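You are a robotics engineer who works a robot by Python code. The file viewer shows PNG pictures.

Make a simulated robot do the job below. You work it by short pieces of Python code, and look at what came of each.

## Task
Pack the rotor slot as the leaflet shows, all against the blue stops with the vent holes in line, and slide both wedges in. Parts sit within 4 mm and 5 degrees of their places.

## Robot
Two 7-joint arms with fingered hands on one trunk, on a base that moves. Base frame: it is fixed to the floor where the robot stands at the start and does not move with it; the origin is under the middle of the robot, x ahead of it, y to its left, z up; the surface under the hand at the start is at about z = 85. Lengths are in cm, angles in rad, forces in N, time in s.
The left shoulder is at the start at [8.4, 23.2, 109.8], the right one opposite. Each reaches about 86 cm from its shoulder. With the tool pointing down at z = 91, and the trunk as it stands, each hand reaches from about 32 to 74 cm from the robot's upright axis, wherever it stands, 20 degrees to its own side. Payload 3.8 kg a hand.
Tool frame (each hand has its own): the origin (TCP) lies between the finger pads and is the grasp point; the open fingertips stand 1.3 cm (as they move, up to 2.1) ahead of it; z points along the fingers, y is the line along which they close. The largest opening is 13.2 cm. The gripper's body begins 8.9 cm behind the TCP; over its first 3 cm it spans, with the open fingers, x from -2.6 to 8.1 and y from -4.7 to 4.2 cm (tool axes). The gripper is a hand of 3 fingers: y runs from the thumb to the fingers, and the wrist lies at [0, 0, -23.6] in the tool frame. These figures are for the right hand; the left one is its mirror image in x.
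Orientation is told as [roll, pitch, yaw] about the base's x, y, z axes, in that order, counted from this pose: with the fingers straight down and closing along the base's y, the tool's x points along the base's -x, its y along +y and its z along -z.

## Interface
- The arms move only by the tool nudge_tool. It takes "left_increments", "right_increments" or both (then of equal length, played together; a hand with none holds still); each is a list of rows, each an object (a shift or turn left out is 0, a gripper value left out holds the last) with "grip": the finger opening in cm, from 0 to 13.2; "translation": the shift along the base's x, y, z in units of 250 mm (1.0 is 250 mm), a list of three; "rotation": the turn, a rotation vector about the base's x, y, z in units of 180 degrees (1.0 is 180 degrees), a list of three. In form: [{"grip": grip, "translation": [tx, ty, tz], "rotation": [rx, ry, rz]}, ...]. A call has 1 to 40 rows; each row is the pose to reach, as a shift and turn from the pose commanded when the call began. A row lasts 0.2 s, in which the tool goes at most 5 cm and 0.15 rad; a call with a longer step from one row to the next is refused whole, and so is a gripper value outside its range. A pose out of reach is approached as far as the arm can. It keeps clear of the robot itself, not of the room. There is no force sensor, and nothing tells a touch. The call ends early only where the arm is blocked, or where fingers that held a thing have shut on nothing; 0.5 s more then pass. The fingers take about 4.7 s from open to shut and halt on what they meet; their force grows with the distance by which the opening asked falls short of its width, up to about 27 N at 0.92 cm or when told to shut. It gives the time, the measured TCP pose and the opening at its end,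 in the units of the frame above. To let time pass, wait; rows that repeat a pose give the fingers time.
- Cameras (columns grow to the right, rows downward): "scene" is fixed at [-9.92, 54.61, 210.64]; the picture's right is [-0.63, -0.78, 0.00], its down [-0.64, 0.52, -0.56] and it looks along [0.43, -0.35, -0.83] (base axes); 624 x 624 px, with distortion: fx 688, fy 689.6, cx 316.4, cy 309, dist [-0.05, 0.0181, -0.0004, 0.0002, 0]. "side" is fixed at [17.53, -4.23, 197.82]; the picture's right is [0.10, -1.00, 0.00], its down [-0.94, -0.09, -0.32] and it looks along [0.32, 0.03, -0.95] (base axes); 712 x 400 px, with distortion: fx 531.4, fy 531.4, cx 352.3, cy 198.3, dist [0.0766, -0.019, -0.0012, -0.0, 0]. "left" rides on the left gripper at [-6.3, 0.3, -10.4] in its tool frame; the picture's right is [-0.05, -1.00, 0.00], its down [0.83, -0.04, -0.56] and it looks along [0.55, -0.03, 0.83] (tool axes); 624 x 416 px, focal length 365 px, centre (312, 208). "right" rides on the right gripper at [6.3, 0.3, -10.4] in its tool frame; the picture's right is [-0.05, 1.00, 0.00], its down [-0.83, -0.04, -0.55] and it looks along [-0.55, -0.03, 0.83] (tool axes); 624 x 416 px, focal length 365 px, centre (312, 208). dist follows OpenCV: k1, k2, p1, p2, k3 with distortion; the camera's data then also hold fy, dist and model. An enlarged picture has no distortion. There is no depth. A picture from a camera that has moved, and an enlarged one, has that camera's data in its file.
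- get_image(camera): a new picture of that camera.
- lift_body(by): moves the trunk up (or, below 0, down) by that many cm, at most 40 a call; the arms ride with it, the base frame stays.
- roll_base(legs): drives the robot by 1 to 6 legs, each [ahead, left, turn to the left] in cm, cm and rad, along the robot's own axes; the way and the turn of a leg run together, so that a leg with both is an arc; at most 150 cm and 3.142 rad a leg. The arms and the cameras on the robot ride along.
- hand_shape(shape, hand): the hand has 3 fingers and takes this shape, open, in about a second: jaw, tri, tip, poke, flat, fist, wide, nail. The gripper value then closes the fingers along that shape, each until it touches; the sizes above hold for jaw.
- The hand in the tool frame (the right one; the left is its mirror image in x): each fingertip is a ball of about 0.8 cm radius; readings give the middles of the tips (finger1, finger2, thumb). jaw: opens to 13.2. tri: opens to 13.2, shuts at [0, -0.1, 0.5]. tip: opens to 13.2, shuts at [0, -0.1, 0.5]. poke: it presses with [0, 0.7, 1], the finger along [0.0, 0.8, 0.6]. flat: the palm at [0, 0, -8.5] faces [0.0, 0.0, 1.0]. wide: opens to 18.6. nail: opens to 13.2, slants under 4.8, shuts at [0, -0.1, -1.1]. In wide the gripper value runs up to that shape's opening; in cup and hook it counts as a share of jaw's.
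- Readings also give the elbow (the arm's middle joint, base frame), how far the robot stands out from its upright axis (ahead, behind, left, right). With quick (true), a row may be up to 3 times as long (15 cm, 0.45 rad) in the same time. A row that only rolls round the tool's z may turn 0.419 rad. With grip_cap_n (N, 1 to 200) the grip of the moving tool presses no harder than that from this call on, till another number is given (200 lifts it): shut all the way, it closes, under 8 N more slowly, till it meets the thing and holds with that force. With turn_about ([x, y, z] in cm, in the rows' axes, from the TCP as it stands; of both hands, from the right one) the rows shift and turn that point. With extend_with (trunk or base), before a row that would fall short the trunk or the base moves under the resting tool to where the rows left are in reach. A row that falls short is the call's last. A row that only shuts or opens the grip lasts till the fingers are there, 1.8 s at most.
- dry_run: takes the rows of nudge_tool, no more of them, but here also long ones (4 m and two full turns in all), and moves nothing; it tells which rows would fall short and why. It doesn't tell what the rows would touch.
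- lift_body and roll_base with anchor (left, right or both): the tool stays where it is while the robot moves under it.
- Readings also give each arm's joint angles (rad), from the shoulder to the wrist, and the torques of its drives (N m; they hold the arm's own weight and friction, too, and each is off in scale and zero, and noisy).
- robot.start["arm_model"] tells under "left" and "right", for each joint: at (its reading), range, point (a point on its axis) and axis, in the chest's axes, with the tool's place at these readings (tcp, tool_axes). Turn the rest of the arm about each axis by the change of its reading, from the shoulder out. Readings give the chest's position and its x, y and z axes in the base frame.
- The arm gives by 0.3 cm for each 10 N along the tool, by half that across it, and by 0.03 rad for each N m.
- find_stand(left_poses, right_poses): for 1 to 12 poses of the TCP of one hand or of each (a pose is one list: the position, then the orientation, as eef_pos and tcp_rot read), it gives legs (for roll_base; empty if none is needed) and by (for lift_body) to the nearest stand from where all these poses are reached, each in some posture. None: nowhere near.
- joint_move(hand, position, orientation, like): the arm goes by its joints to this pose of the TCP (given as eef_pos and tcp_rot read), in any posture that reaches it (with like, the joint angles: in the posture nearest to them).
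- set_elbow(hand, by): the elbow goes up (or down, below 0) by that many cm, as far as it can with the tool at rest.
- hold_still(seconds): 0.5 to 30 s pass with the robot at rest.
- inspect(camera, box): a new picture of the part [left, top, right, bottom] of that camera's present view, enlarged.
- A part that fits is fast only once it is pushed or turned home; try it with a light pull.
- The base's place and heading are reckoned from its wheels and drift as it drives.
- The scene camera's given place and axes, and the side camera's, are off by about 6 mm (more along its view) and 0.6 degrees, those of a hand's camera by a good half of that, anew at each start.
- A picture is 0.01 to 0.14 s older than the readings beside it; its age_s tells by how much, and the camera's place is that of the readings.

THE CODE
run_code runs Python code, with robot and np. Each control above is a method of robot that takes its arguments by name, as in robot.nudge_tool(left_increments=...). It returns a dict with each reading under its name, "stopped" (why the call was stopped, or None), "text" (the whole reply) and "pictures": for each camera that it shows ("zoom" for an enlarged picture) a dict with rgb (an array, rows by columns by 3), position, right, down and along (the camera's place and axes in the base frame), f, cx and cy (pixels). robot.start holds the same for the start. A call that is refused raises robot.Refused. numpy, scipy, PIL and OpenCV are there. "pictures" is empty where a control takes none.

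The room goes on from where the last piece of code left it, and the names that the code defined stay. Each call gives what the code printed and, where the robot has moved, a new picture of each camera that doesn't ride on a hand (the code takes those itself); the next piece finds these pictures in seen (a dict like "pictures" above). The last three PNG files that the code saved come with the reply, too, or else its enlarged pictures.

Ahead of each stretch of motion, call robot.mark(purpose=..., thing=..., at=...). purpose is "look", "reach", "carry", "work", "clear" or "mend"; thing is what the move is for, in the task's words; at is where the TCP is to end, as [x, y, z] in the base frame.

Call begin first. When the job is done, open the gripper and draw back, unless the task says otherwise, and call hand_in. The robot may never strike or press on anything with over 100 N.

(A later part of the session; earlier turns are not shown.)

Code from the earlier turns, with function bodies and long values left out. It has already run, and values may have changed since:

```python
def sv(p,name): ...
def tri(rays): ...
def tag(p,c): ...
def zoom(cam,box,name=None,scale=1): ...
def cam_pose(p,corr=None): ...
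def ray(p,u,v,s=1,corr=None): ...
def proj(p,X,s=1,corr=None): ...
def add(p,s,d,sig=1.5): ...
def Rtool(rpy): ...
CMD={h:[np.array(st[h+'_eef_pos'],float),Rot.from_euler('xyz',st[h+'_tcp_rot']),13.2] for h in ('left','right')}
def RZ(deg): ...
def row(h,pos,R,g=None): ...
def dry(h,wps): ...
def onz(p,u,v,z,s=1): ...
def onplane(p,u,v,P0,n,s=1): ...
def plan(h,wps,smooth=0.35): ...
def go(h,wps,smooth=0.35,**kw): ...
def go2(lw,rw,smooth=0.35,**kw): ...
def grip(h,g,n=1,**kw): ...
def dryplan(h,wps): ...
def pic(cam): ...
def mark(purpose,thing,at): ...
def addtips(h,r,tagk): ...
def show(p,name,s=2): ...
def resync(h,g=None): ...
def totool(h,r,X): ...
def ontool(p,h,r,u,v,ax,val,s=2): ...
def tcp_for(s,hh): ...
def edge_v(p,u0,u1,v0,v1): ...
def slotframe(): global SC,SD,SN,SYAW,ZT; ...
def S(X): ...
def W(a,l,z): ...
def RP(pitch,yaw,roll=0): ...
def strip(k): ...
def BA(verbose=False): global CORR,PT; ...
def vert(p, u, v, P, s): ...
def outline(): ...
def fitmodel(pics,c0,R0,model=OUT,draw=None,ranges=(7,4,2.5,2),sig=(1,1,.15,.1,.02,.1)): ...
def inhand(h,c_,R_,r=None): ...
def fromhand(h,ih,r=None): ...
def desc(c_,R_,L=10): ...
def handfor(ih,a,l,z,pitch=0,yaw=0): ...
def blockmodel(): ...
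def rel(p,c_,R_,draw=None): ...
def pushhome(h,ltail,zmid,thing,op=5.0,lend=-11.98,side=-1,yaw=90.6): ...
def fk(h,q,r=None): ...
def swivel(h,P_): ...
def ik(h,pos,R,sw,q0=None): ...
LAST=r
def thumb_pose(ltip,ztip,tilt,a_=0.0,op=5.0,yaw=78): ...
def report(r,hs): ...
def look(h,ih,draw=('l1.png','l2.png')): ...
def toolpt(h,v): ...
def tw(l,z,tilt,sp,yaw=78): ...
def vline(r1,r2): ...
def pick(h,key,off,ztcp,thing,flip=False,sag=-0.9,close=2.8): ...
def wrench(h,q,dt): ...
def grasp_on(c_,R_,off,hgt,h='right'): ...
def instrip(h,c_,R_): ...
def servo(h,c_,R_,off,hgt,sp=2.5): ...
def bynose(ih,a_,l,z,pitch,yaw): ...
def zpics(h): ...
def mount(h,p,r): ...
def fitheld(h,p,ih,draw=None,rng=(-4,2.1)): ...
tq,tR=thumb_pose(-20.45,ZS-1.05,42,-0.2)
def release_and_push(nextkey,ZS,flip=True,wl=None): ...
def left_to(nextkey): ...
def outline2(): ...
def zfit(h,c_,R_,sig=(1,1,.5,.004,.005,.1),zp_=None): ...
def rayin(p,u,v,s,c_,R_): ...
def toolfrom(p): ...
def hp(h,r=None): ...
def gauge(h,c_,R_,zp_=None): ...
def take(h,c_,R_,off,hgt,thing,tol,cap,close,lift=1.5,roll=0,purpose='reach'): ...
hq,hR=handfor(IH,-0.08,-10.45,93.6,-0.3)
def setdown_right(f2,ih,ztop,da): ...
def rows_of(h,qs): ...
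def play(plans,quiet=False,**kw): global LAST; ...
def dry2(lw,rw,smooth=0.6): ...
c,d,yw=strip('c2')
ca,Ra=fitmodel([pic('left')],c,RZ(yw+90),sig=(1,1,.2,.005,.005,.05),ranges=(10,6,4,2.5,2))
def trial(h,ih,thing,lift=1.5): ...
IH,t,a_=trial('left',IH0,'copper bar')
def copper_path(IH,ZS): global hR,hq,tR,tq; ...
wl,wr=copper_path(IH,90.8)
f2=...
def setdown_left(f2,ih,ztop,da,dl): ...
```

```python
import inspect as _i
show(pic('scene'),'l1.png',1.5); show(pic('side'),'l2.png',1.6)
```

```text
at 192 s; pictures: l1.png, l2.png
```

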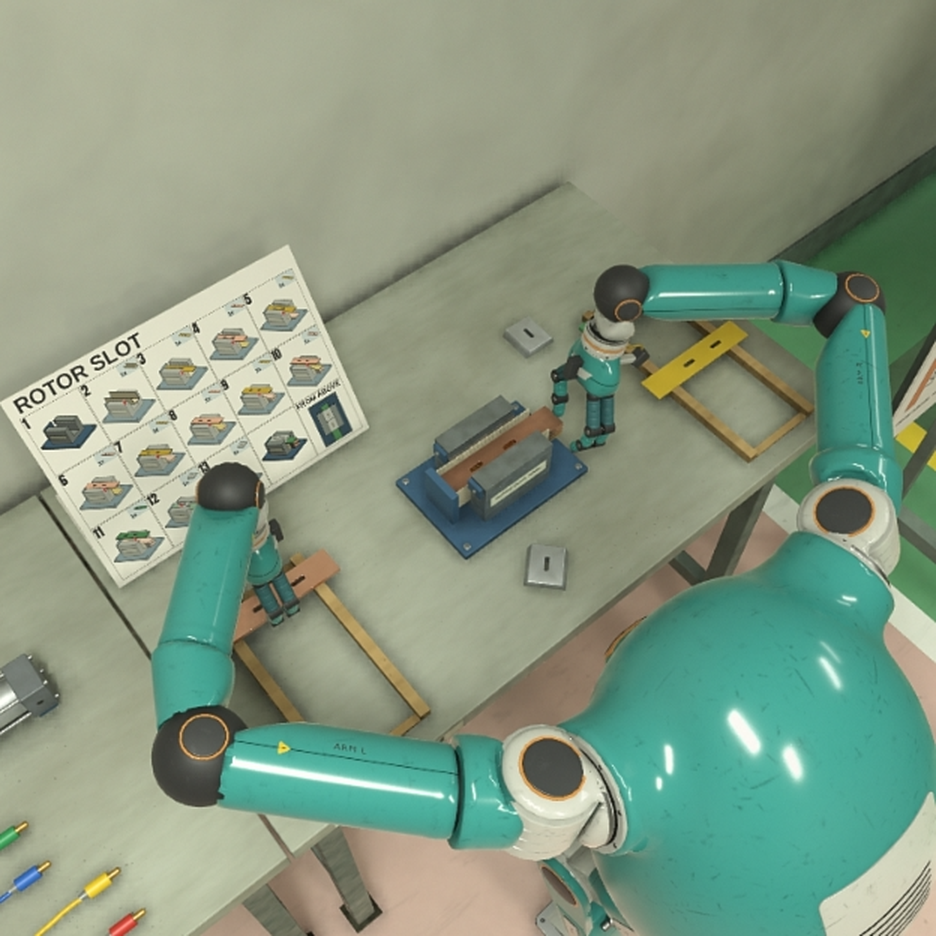

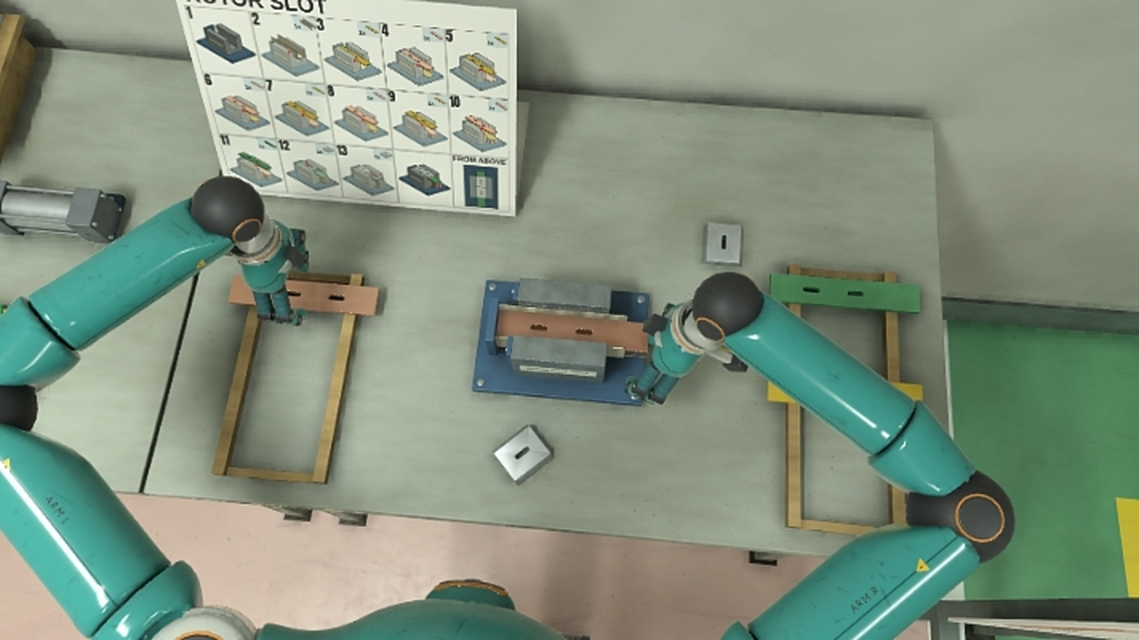

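```python
c,d,yw=strip('y3'); print(c,d,yw)
Rm=RZ(yw+90); gq,gR=grasp_on(c,Rm,2.8,0.17,'right'); print(gq,gR.as_euler('xyz',degrees=True))
print(LAST['right_joint angles'],[j['range'] for j in robot.start['arm_model']['right']['joints']] if 'joints' in robot.start['arm_model']['right'] else robot.start['arm_model']['right'].keys())
wr=[(W(-4.3,-15,92.8),RP(8,76),None,10),((gq[0],-26,94),0,None,16),((gq[0],gq[1]+0.5,92),yw-180,None,14),((gq[0],gq[1],89.4),None,None,8)]
dry2(None,wr,0.5)
```

```text
[ 47.93 -38.22  86.89] [-0.01  1.    0.  ] 90.659382405443
[ 47.9  -35.43  87.06] [  0.     0.   -89.34]
[1.742, 1.349, -1.045, 1.943, 1.838, -1.44, -1.911] dict_keys(['at', 'range', 'point', 'axis', 'slides', 'tcp', 'tool_axes'])
27 ['every row is in reach']
at 192 s; pictures: scene, side
```

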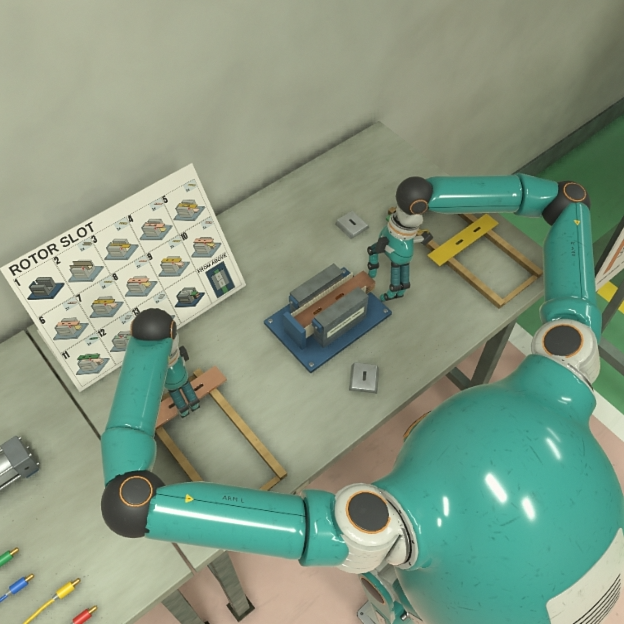

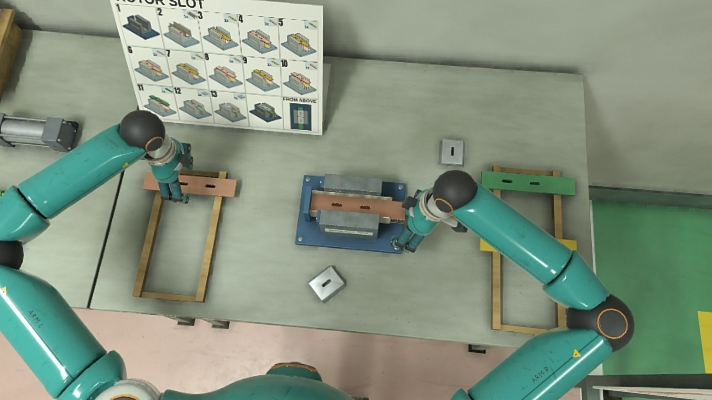

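```python
mark('reach','yellow strip',gq)
r=go('right',wr,smooth=0.5)
ca,Ra=fitmodel([pic('right')],c,Rm,draw=['l1.png'],sig=(1,1,.2,.005,.005,.05),ranges=(10,6,4,2.5,2)); print(ca,Ra.as_euler('xyz',degrees=True))
cg,Rg,t,a_=gauge('right',ca,Ra); print(cg)
```

```text
right t 197.9 pos [48.09, -35.41, 89.43] err [0.19 0.02 0.03] rot [ -0.06  -0.46 -89.44] rerr [-0.46  0.05 -0.1 ] w 4.96 tips [[1.21, 3.31, 0.59], [-1.22, 3.29, 0.52], [0.04, -3.4, 0.41]] 
   q [1.705, 1.712, -1.243, 1.785, 1.765, -1.484, 0.48] tq [8.97, 5.69, 6.08, -1.35, -0.04, 0.01, -0.06]
   elbows [29.67, 53.38, 115.93] [20.47, -46.79, 115.04]
fit n [111] inliers 117
[ 48.06 -38.17  87.01] [  -0.08    0.   -179.31]
fit n [62, 107, 91] inliers 266
GAUGE tcp [-0.01 -2.76  2.41] pitch,roll,yaw [ 0.34  0.13 -0.06]
[ 48.05 -38.18  86.98]
at 198 s; pictures: scene, side, l1.png
```

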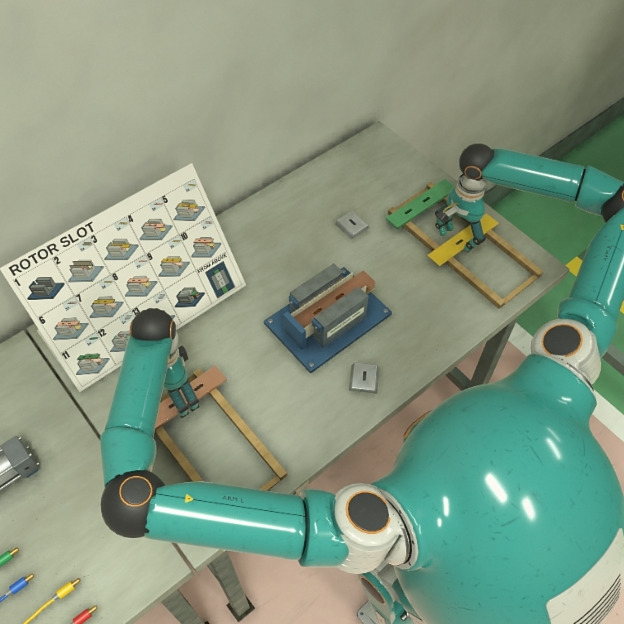

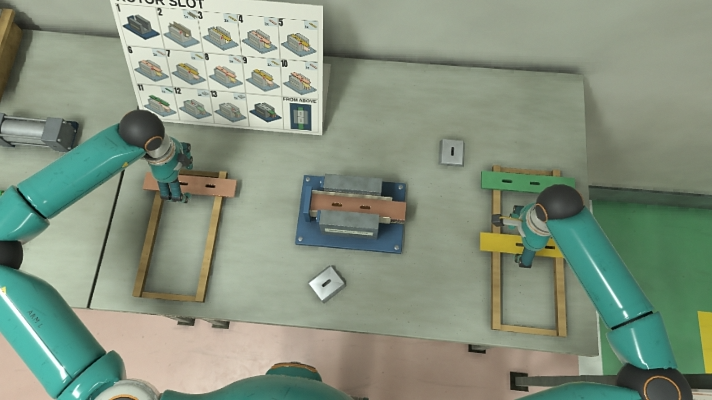

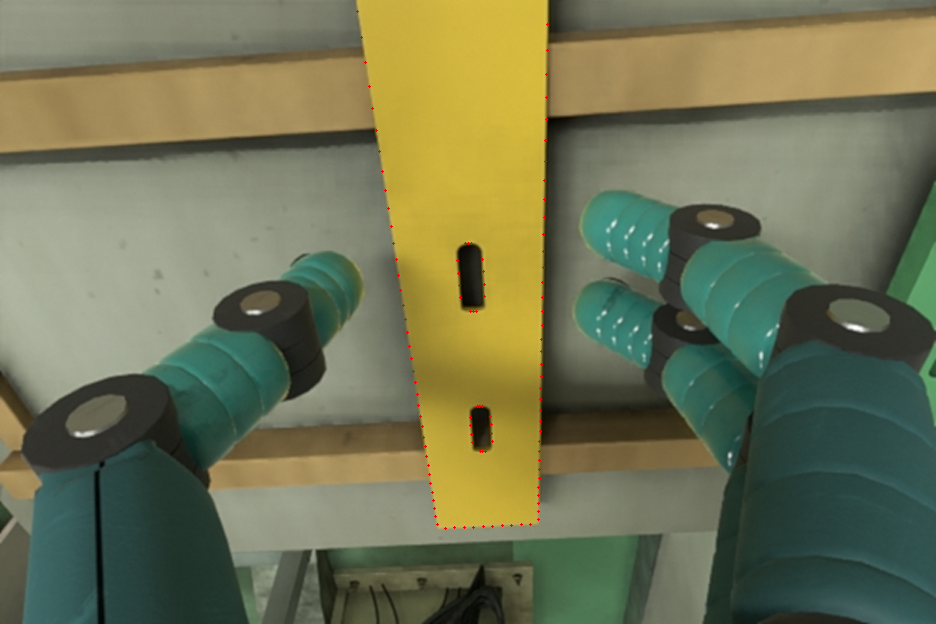

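```python
IH=take('right',ca,Ra,2.8,0.17,'yellow strip',0.055,200,2.8,roll=0.8)
```

```text
right t 199.1 pos [48.09, -35.34, 87.16] err [ 0.07  0.03 -0.02] rot [  0.69  -0.34 -89.38] rerr [-0.42  0.11 -0.07] w 4.81 tips [[1.21, 3.31, 0.59], [-1.19, 3.21, 0.49], [-0.03, -3.35, 0.42]] 
   q [1.662, 1.707, -1.255, 1.801, 1.738, -1.417, 0.49] tq [9.34, 6.71, 5.95, -0.95, 0.02, 0.05, -0.06]
   elbows [29.67, 53.38, 115.93] [20.56, -46.65, 114.87]
fit n [112] inliers 118
fit n [52, 88, 126] inliers 272
GAUGE tcp [-0.15 -2.85  0.2 ] pitch,roll,yaw [ 0.27  0.86 -0.05]
right t 200.3 pos [48.1, -35.34, 87.18] err [ 0.08  0.03 -0.  ] rot [  0.92  -0.34 -89.32] rerr [-0.42 -0.12 -0.01] w 3.55 tips [[1.19, 2.65, 0.52], [-1.25, 2.6, 0.43], [-0.05, -2.37, 0.38]] 
   q [1.662, 1.707, -1.255, 1.801, 1.738, -1.417, 0.49] tq [9.59, 6.95, 6.06, -1.18, 0.0, -0.04, -0.02]
   elbows [29.67, 53.38, 115.93] [20.56, -46.65, 114.87]
fit n [102] inliers 89
fit n [50, 63, 126] inliers 243
GAUGE tcp [ 0.13 -2.89  0.13] pitch,roll,yaw [0.7  1.42 0.42]
F [ 0.03  0.42 -0.78 -0.03 -0.06  0.04]
right t 201.6 pos [48.05, -35.43, 88.71] err [ 0.03 -0.06  0.03] rot [  0.92  -0.34 -89.32] rerr [-0.42 -0.12 -0.01] w 3.56 tips [[1.19, 2.65, 0.52], [-1.25, 2.6, 0.43], [-0.05, -2.37, 0.38]] 
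   q [1.681, 1.714, -1.236, 1.799, 1.752, -1.454, 0.487] tq [9.85, 6.08, 6.17, -1.61, 0.07, -0.14, -0.06]
   elbows [29.67, 53.38, 115.93] [20.51, -46.78, 114.79]
fit n [106] inliers 111
fit n [50, 65, 125] inliers 246
GAUGE tcp [ 0.13 -2.89  0.13] pitch,roll,yaw [1.74 1.51 0.32]
at 202 s; pictures: scene, side, l3.png, l1.png
```

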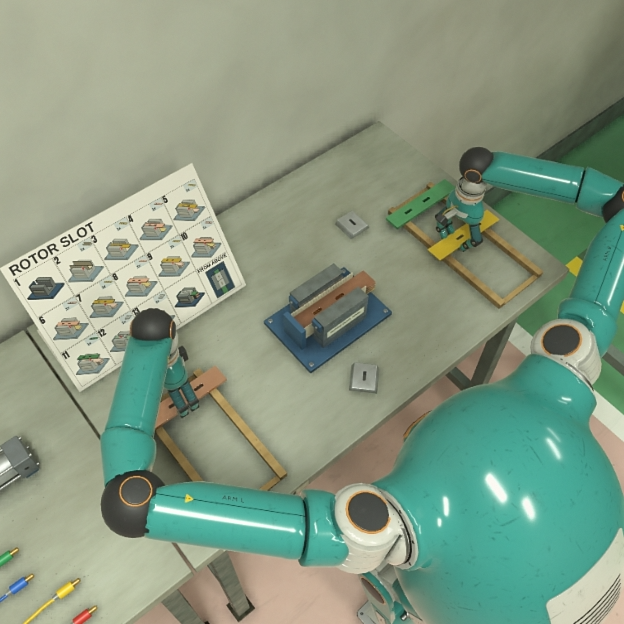

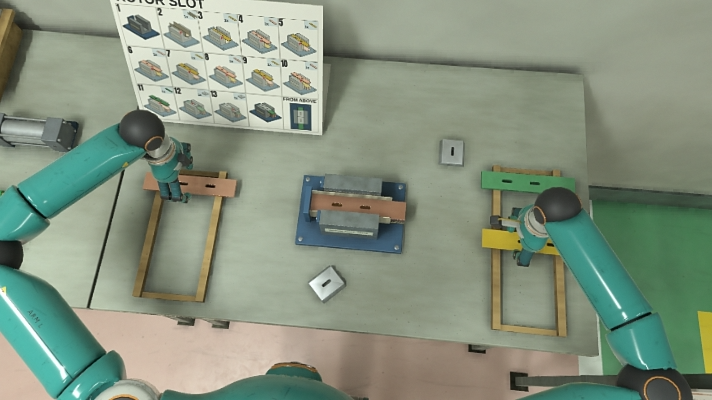

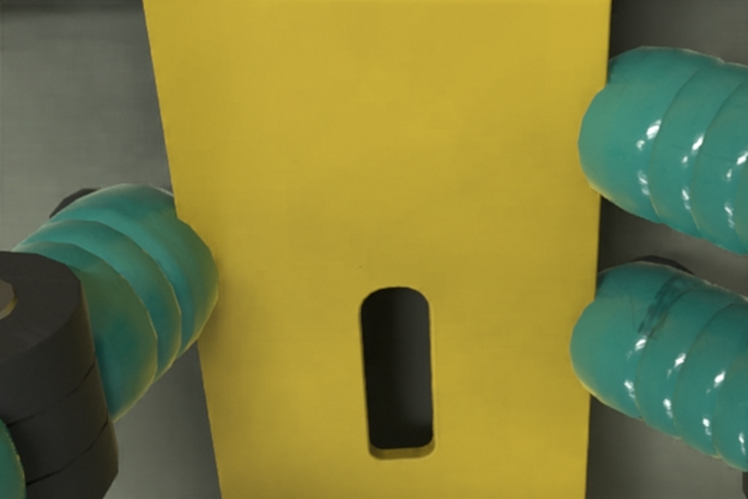

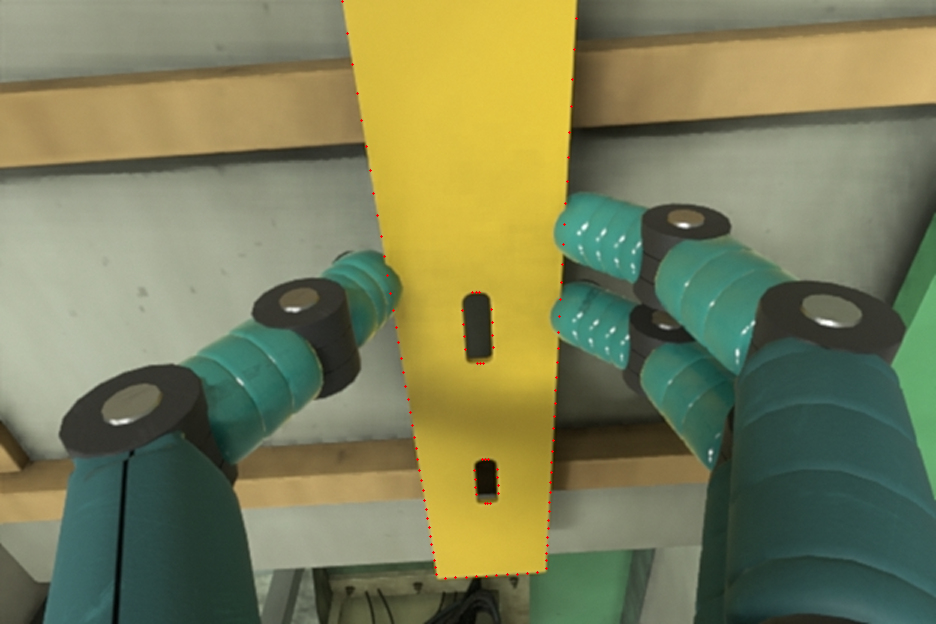

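```python
hq,hR=handfor(IH,-0.08,-10.45,93.6,-0.3); print(S(hq),hR.as_euler('xyz',degrees=True))
p0=CMD['right'][0]
wr=[(p0+[0.1,0.2,1.8],-80,None,5),((49.8,-31.5,94.3),0,None,10),(W(-0.3,-23,96.3),hR,None,10),(hq+[0,-1,2.4],None,None,10),(hq,None,None,4)]
assert dry2(None,wr,0.7)
mark('carry','yellow strip',W(0,-13.3,91.9))
r=go('right',wr,smooth=0.7)
ps,f1,f2=look('right',IH,('l1.png',None))
```

```text
[  0.05 -13.34  93.75] [-0.01 -1.43 91.07]
35 ['every row is in reach']
right t 209.0 pos [51.69, -13.51, 93.73] err [ 0.03  0.01 -0.02] rot [-0.06 -1.83 90.99] rerr [ 0.4  -0.04 -0.09] w 3.53 tips [[1.19, 2.65, 0.52], [-1.25, 2.6, 0.43], [-0.05, -2.37, 0.38]] 
   q [1.88, 1.208, -1.112, 1.766, 1.731, -1.684, -2.147] tq [14.26, 5.37, 6.25, -0.62, 0.07, -0.08, -0.05]
   elbows [29.67, 53.38, 115.93] [33.19, -37.56, 112.85]
fit n [105] inliers 108
nose [-0.06 -0.46 93.47] mid [ -0.06 -10.46  93.47] tail [ -0.06 -20.46  93.47] pitch,roll,yaw [-0.01 -1.59  0.  ]
fit n [74] inliers 71
block seen at [ 0.05  0.02 94.48] [ 0.05  0.16 -0.02]
REL nose [-0.12 -0.47 93.58] mid [ -0.12 -10.47  93.57] tail [ -0.12 -20.47  93.56] pitch,roll,yaw [ 0.05 -1.43 -0.02]
at 209 s; pictures: scene, side, l1.png
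```

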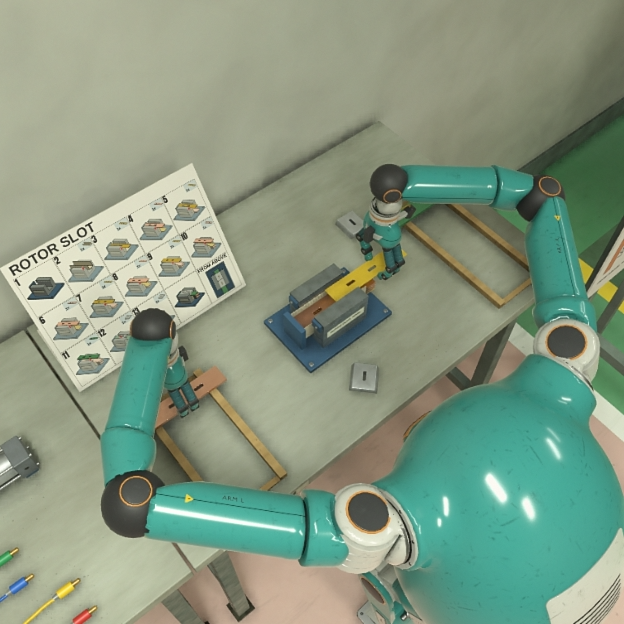

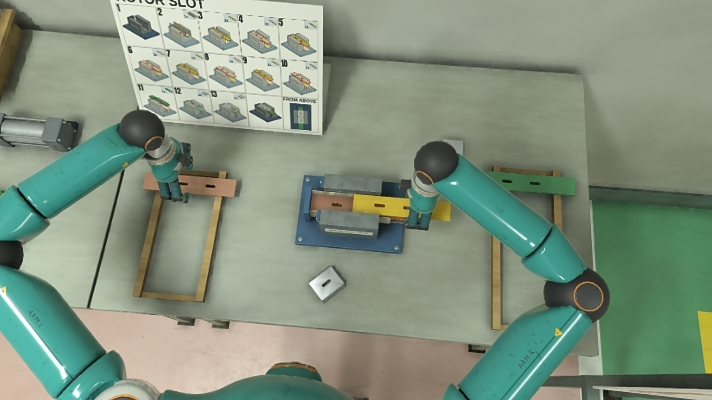

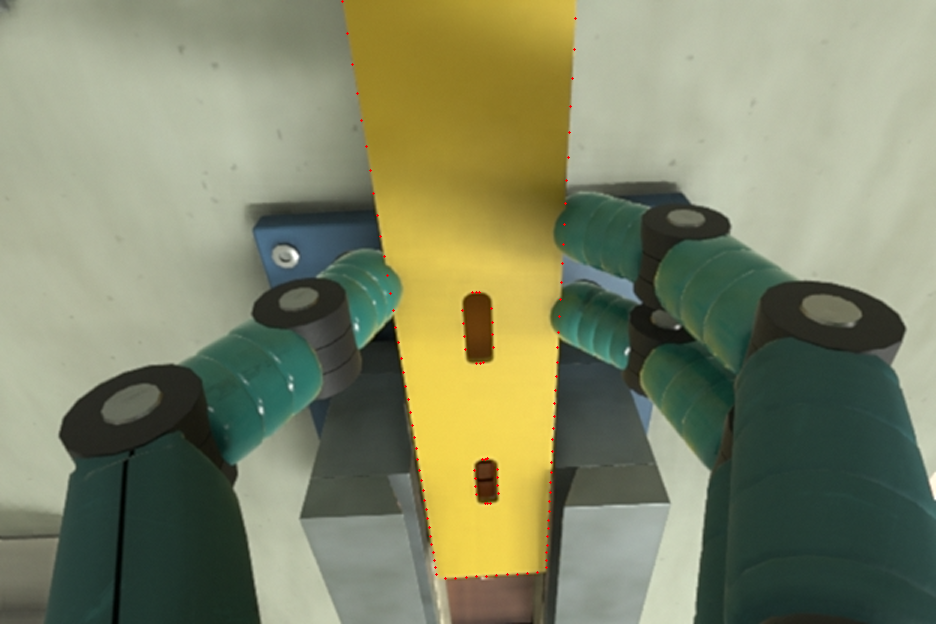

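```python
p=zoom('right',[260,330,390,416],'l1.png',1.5)
zoom('side',[295,165,415,232],'l2.png',1.5)
for a_ in (-2.35,-2.15,2.15,2.35): print(a_,proj(p,np.array([W(a_,0.5,92.6)]),1.5))
```

```text
-2.35 [[767.47 339.23]]
-2.15 [[742.88 340.15]]
2.15 [[217.1  359.77]]
2.35 [[192.77 360.68]]
at 209 s; pictures: l1.png, l2.png
```

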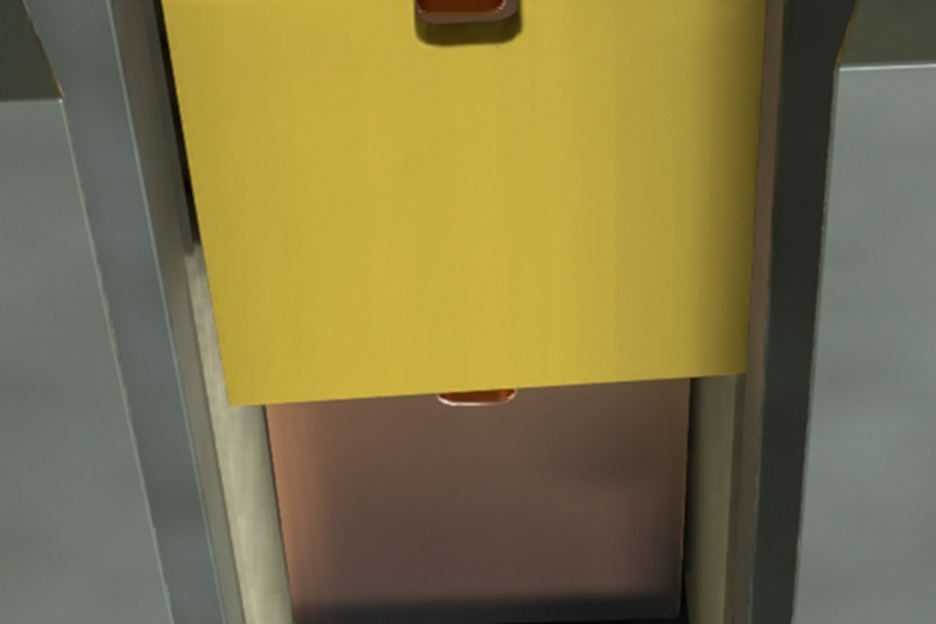

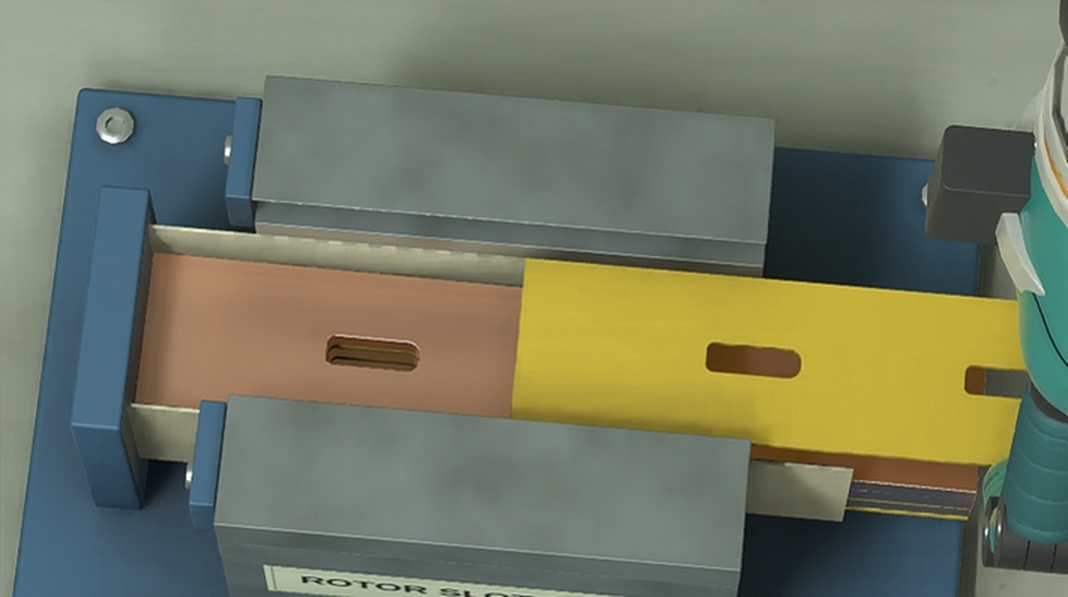

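```python
ok,cc=setdown_right(f2,IH,91.74,0.09); print(ok)
if ok:
    r=pushhome('right',S(cc)[1]-10,91.64,'yellow strip',yaw=86,lend=-11.78)
    zoom('right',[170,140,410,300],'l1.png',1.2); zoom('side',[295,165,415,232],'l2.png',1.5)
```

```text
right t 210.5 pos [51.82, -13.46, 91.9] err [ 0.09  0.06 -0.06] rot [-0.06 -1.83 90.99] rerr [ 0.4  -0.04 -0.09] w 3.52 tips [[1.19, 2.65, 0.52], [-1.24, 2.58, 0.49], [0.01, -2.52, 0.4]] 
   q [1.847, 1.203, -1.121, 1.777, 1.705, -1.653, -2.147] tq [14.21, 4.5, 6.29, -0.74, 0.02, 0.0, -0.02]
   elbows [29.67, 53.38, 115.93] [33.62, -37.76, 111.98]
fit n [102] inliers 95
nose [-0.07 -0.52 91.76] mid [ -0.05 -10.52  91.72] tail [ -0.03 -20.52  91.69] pitch,roll,yaw [ 0.19 -1.57  0.1 ]
True
right t 215.7 pos [48.13, -12.03, 91.95] err [-0.06 -0.03  0.01] rot [ 0.06  0.   86.06] rerr [0.   0.06 0.06] w 4.94 tips [[1.25, 3.27, 0.58], [-1.16, 3.14, 0.51], [0.04, -3.44, 0.43]] 
   q [1.868, 1.215, -1.133, 1.918, 1.719, -1.662, -1.925] tq [13.77, 3.27, 6.13, -0.73, 0.23, 0.3, -0.05]
   elbows [29.43, 53.25, 115.68] [33.29, -38.04, 112.58]
[ -3.46 -11.81  91.95]
at 216 s; pictures: scene, side, l1.png, l2.png
```

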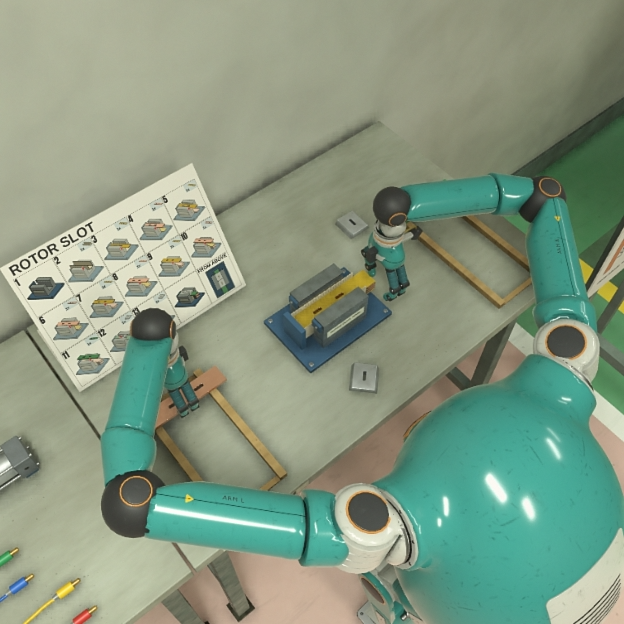

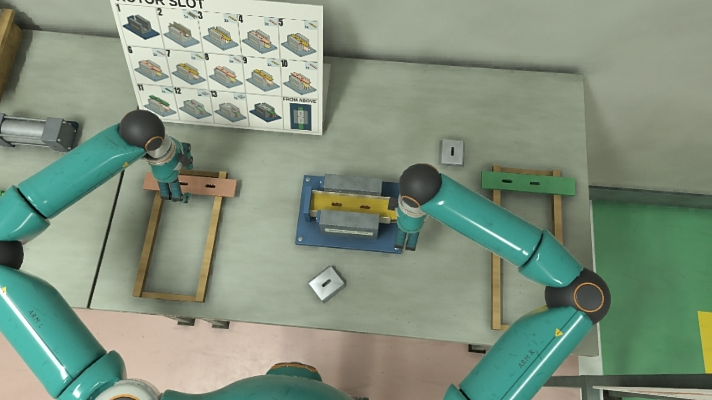

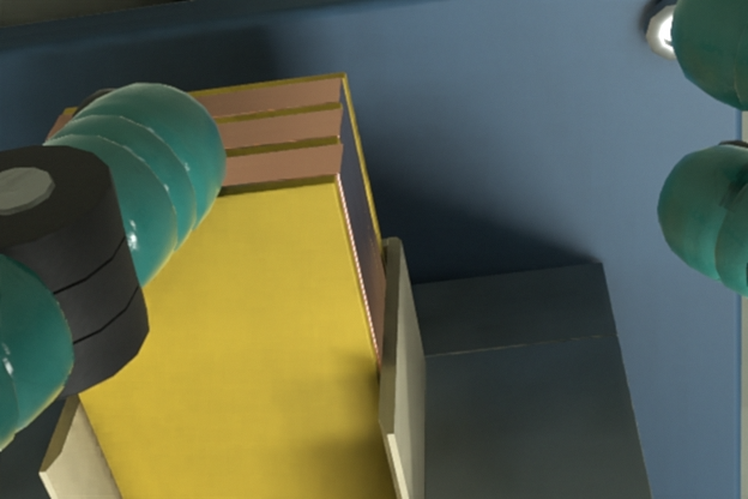

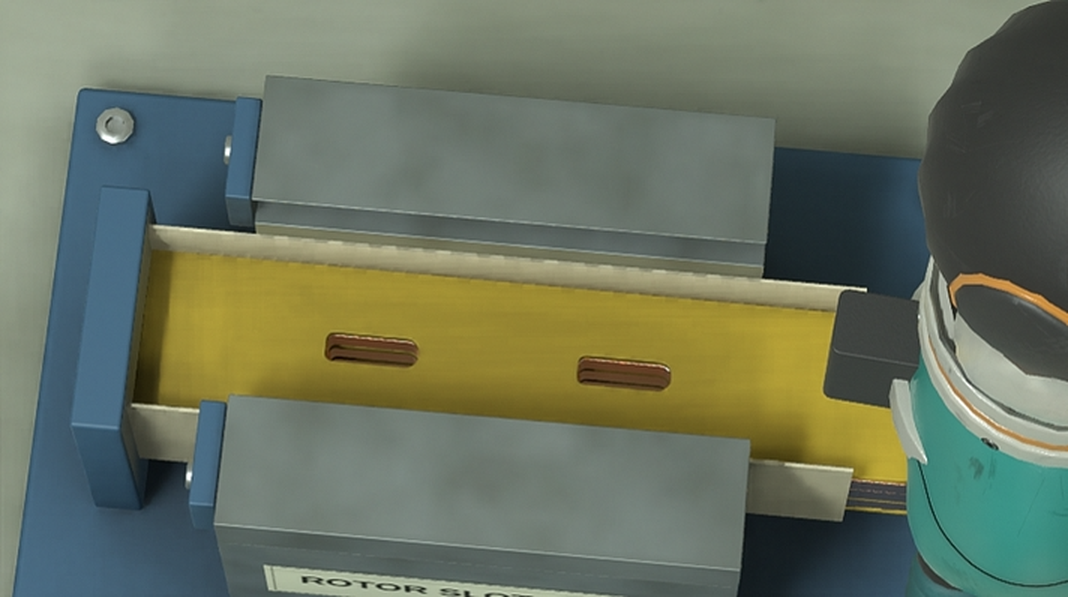

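```python
c,d,yw=strip('c4'); print(c,yw)
ca,Ra=fitmodel([pic('left')],c,RZ(yw+90),draw=['l2.png'],sig=(1,1,.2,.005,.005,.05),ranges=(10,6,4,2.5,2)); print(ca,Ra.as_euler('xyz',degrees=True))
assert np.linalg.norm(ca-c)<0.6
IH=take('left',ca,Ra,0.15,0.05,'copper bar',0.14,200,2.6)
```

```text
[53.95 35.76 87.49] 90.9731766186257
fit n [100] inliers 97
[53.92 35.87 87.4 ] [  -0.26   -0.22 -179.18]
left t 216.9 pos [53.92, 35.89, 87.46] err [ 0.   -0.13  0.01] rot [ 0.17 -0.06 90.41] rerr [-0.21 -0.05 -0.41] w 4.83 tips [[-1.18, 3.29, 0.57], [1.24, 3.28, 0.61], [-0.03, -3.29, 0.41]] 
   q [1.957, 1.372, -1.485, 1.679, -1.388, 1.435, 0.733] tq [9.88, 5.81, 5.13, -1.49, -0.04, -0.08, 0.04]
   elbows [29.56, 53.44, 114.67] [33.29, -38.04, 112.58]
fit n [98] inliers 88
fit n [51, 83, 85] inliers 191
GAUGE tcp [ 0.07 -0.12  0.09] pitch,roll,yaw [-0.04 -0.08 -0.27]
left t 218.3 pos [53.94, 35.89, 87.45] err [ 0.02 -0.13 -0.  ] rot [ 0.17  0.06 90.41] rerr [-0.32 -0.05 -0.41] w 3.63 tips [[-1.23, 2.52, 0.59], [1.22, 2.54, 0.5], [0.05, -2.52, 0.27]] 
   q [1.957, 1.372, -1.485, 1.677, -1.388, 1.435, 0.733] tq [10.69, 5.62, 5.47, -1.53, 0.05, 0.2, -0.02]
   elbows [29.77, 53.43, 114.71] [33.29, -38.04, 112.58]
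fit n [90] inliers 83
fit n [52, 60, 84] inliers 164
GAUGE tcp [ 0.04 -0.13  0.07] pitch,roll,yaw [-0.04 -0.12 -0.25]
F [ 0.45 -0.04 -2.02 -0.1  -0.16  0.06]
left t 219.6 pos [54.01, 35.92, 88.87] err [ 0.09 -0.1  -0.08] rot [ 0.17  0.06 90.41] rerr [-0.32 -0.05 -0.41] w 3.57 tips [[-1.24, 2.6, 0.54], [1.22, 2.54, 0.5], [0.05, -2.52, 0.27]] 
   q [1.977, 1.379, -1.473, 1.674, -1.374, 1.466, 0.73] tq [11.61, 5.94, 6.79, -2.15, 0.06, -0.01, 0.02]
   elbows [29.67, 53.59, 115.11] [33.29, -38.04, 112.58]
fit n [92] inliers 86
fit n [52, 62, 87] inliers 181
GAUGE tcp [ 0.03 -0.14  0.12] pitch,roll,yaw [ 0.84 -0.91 -0.26]
at 220 s; pictures: scene, side, l2.png, l3.png, l1.png
```

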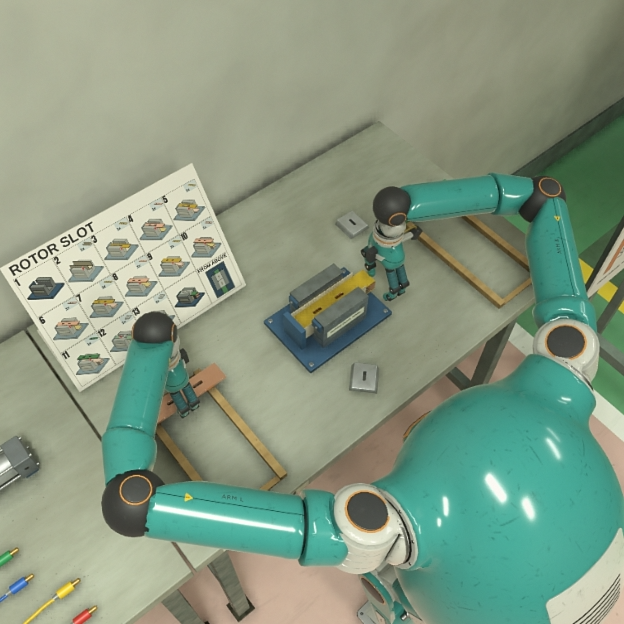

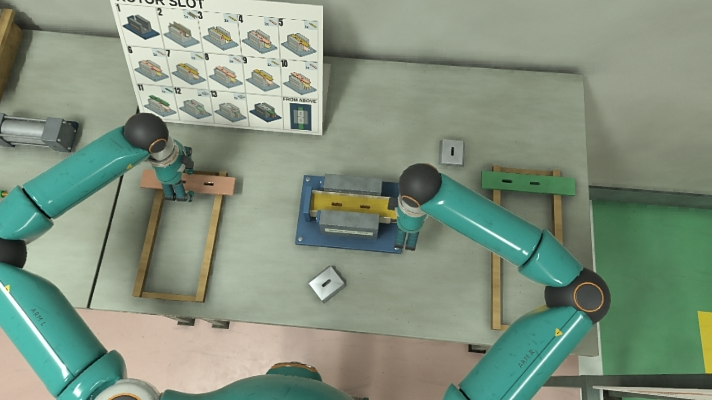

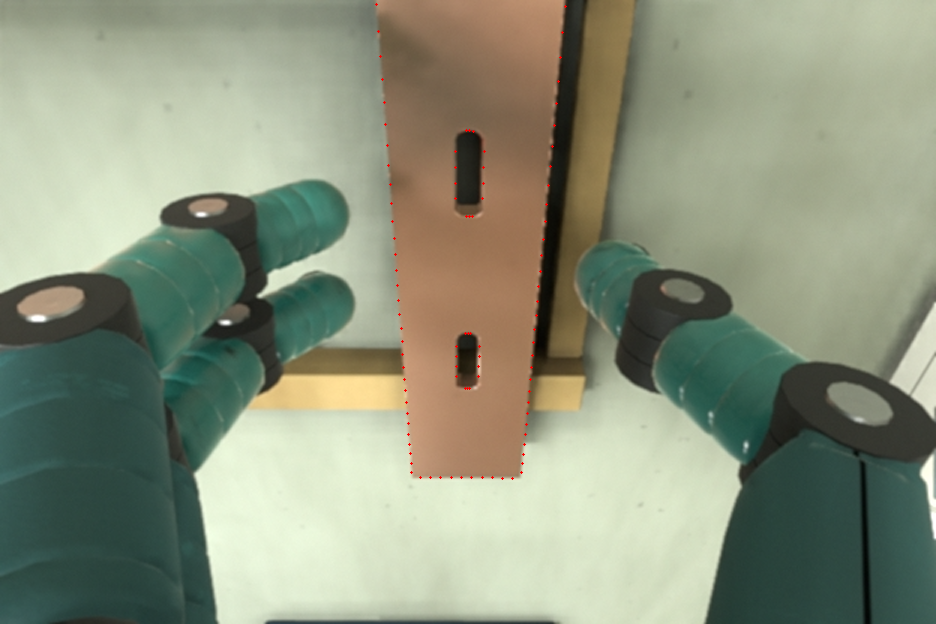

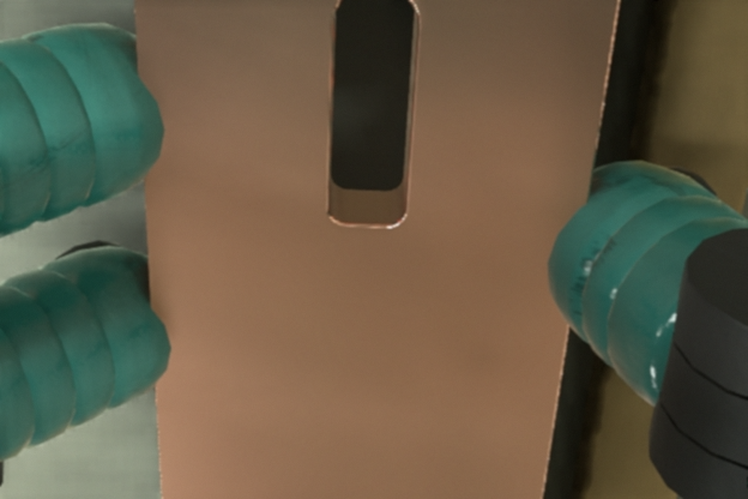

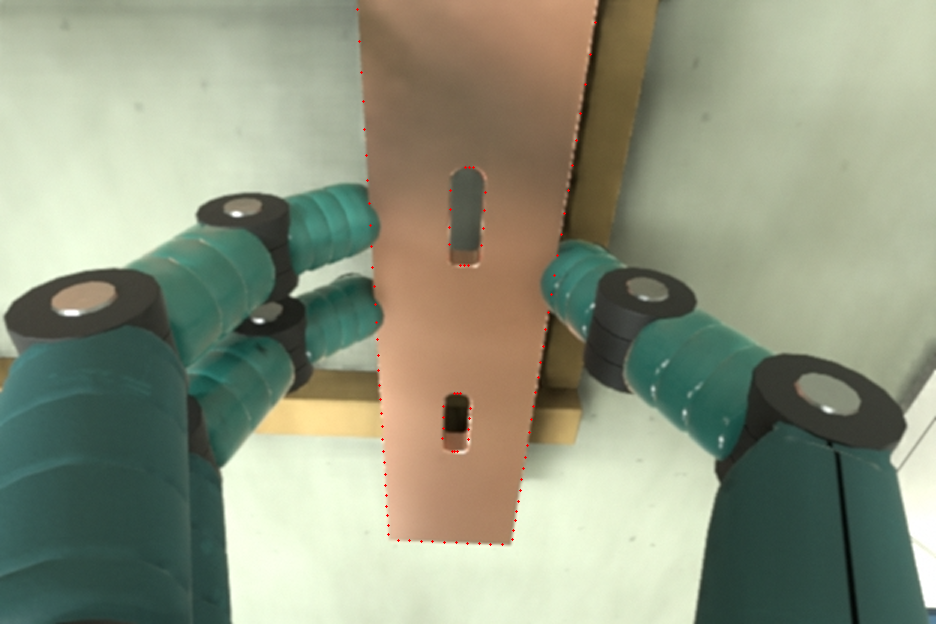

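```python
ZS=91.73
wl,wr=copper_path(IH,ZS)
assert dry2(wl,wr,0.7)
mark('carry','copper bar',W(0,-10.4,92.5))
r=go2(wl,wr,smooth=0.7)
ps,f1,f2=look('left',IH,('l1.png','l2.png'))
```

```text
[ -0.07 -10.44  95.77] [ -0.     0.73 -89.53]
41 ['every row is in reach']
left t 228.5 pos [51.37, -10.55, 95.66] err [-0.13  0.06 -0.11] rot [  0.     0.97 -89.32] rerr [ 0.24 -0.    0.21] w 3.6 tips [[-1.23, 2.44, 0.49], [1.22, 2.54, 0.5], [0.05, -2.52, 0.27]] 
   q [2.309, 0.115, -1.311, 0.759, -1.395, 1.689, -1.983] tq [14.32, 10.33, 4.14, -1.79, 0.04, -0.07, -0.05]
right t 228.5 pos [48.32, -21.46, 91.5] err [ 0.14 -0.02  0.01] rot [ 11.46 -40.74  73.51] rerr [ 0.04  0.17 -0.16] w 4.87 tips [[1.25, 3.27, 0.58], [-1.16, 3.14, 0.51], [0.04, -3.44, 0.43]] 
   q [1.34, 1.665, -0.918, 1.733, 2.396, -1.206, -2.653] tq [9.39, 10.09, 6.12, -0.68, 0.51, 0.06, -0.01]
   elbows [36.69, 14.79, 115.5] [20.17, -47.21, 111.61]
fit n [94] inliers 89
nose [-0.17 -0.18 95.6 ] mid [ -0.12 -10.18  95.51] tail [ -0.07 -20.18  95.43] pitch,roll,yaw [0.49 1.15 0.26]
fit n [127] inliers 111
block seen at [-0.06  0.22 94.35] [-0.56  0.14 -0.06]
REL nose [-0.1  -0.39 95.85] mid [ -0.06 -10.39  95.86] tail [ -0.03 -20.39  95.87] pitch,roll,yaw [-0.06  1.29  0.2 ]
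at 229 s; pictures: scene, side, l1.png, l2.png
```

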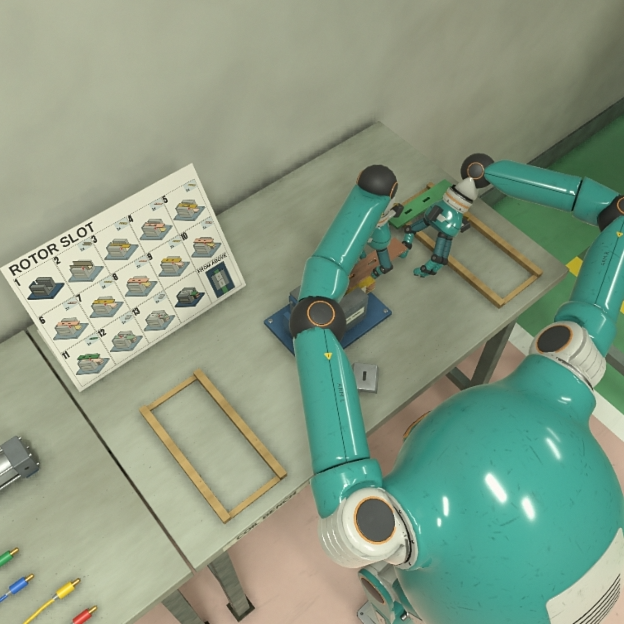

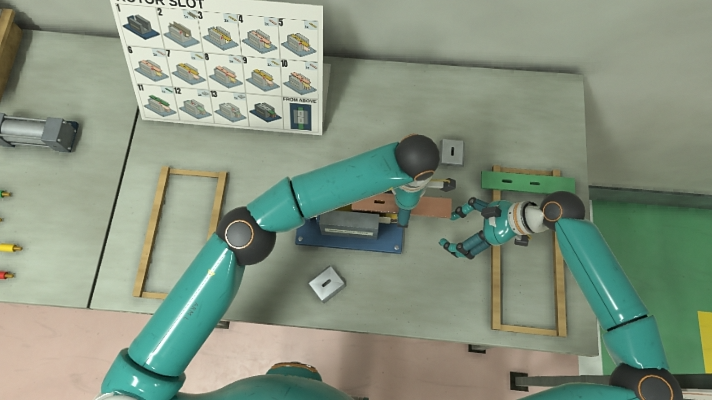

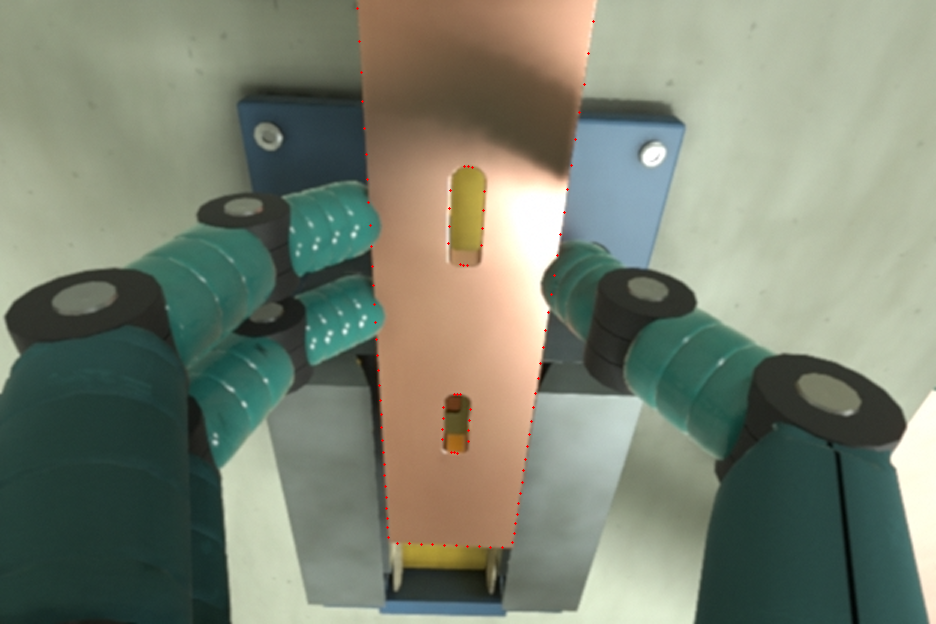

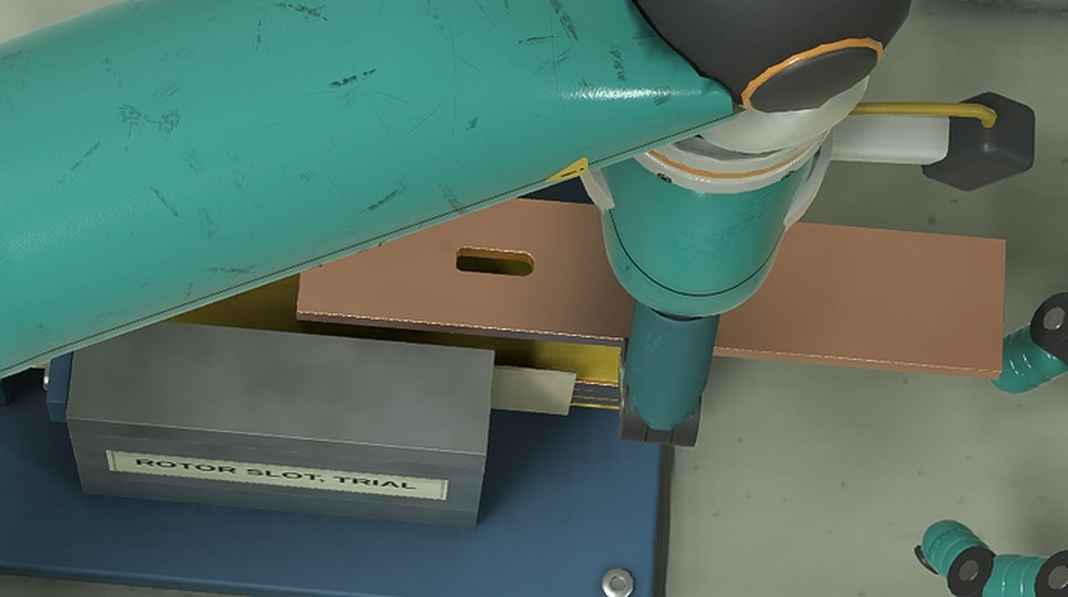

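```python
ok=setdown_left(f2,IH,92.48,0.03,0.05); print(ok)
p0=CMD['left'][0]
wl=[(p0+[0,0,97.4-p0[2]],None,None,12),(W(-3,-6,98.3),-66,None,14),((38.8,1.3,97.6),25,7.3,16),((35.4,3.4,94),44.1,None,12),((35.4,3.4,89.3),None,None,8)]
print(dry2(wl,None,0.3))
```

```text
left t 230.4 pos [51.47, -10.59, 92.48] err [-0.04 -0.03 -0.03] rot [  0.     0.97 -89.44] rerr [ 0.24 -0.    0.09] w 3.6 tips [[-1.23, 2.44, 0.49], [1.22, 2.54, 0.5], [0.05, -2.52, 0.27]] 
   q [2.257, 0.115, -1.335, 0.803, -1.419, 1.641, -1.96] tq [14.08, 9.91, 4.38, -0.49, 0.2, 0.04, 0.12]
right t 230.4 pos [48.42, -20.52, 91.33] err [ 0.24  0.02 -0.16] rot [ 11.46 -40.74  73.51] rerr [ 0.04  0.17 -0.16] w 4.87 tips [[1.25, 3.27, 0.58], [-1.16, 3.14, 0.51], [0.04, -3.44, 0.43]] 
   q [1.346, 1.653, -0.916, 1.749, 2.382, -1.194, -2.628] tq [9.86, 9.48, 6.18, -0.47, 0.48, 0.18, -0.03]
   elbows [36.86, 15.44, 114.36] [20.8, -47.17, 111.5]
fit n [93] inliers 94
nose [-0.07 -0.26 92.68] mid [ -0.11 -10.26  92.54] tail [ -0.14 -20.26  92.4 ] pitch,roll,yaw [ 0.81  0.72 -0.2 ]
True
24 ['every row is in reach']
True
at 230 s; pictures: scene, side, l3.png
```

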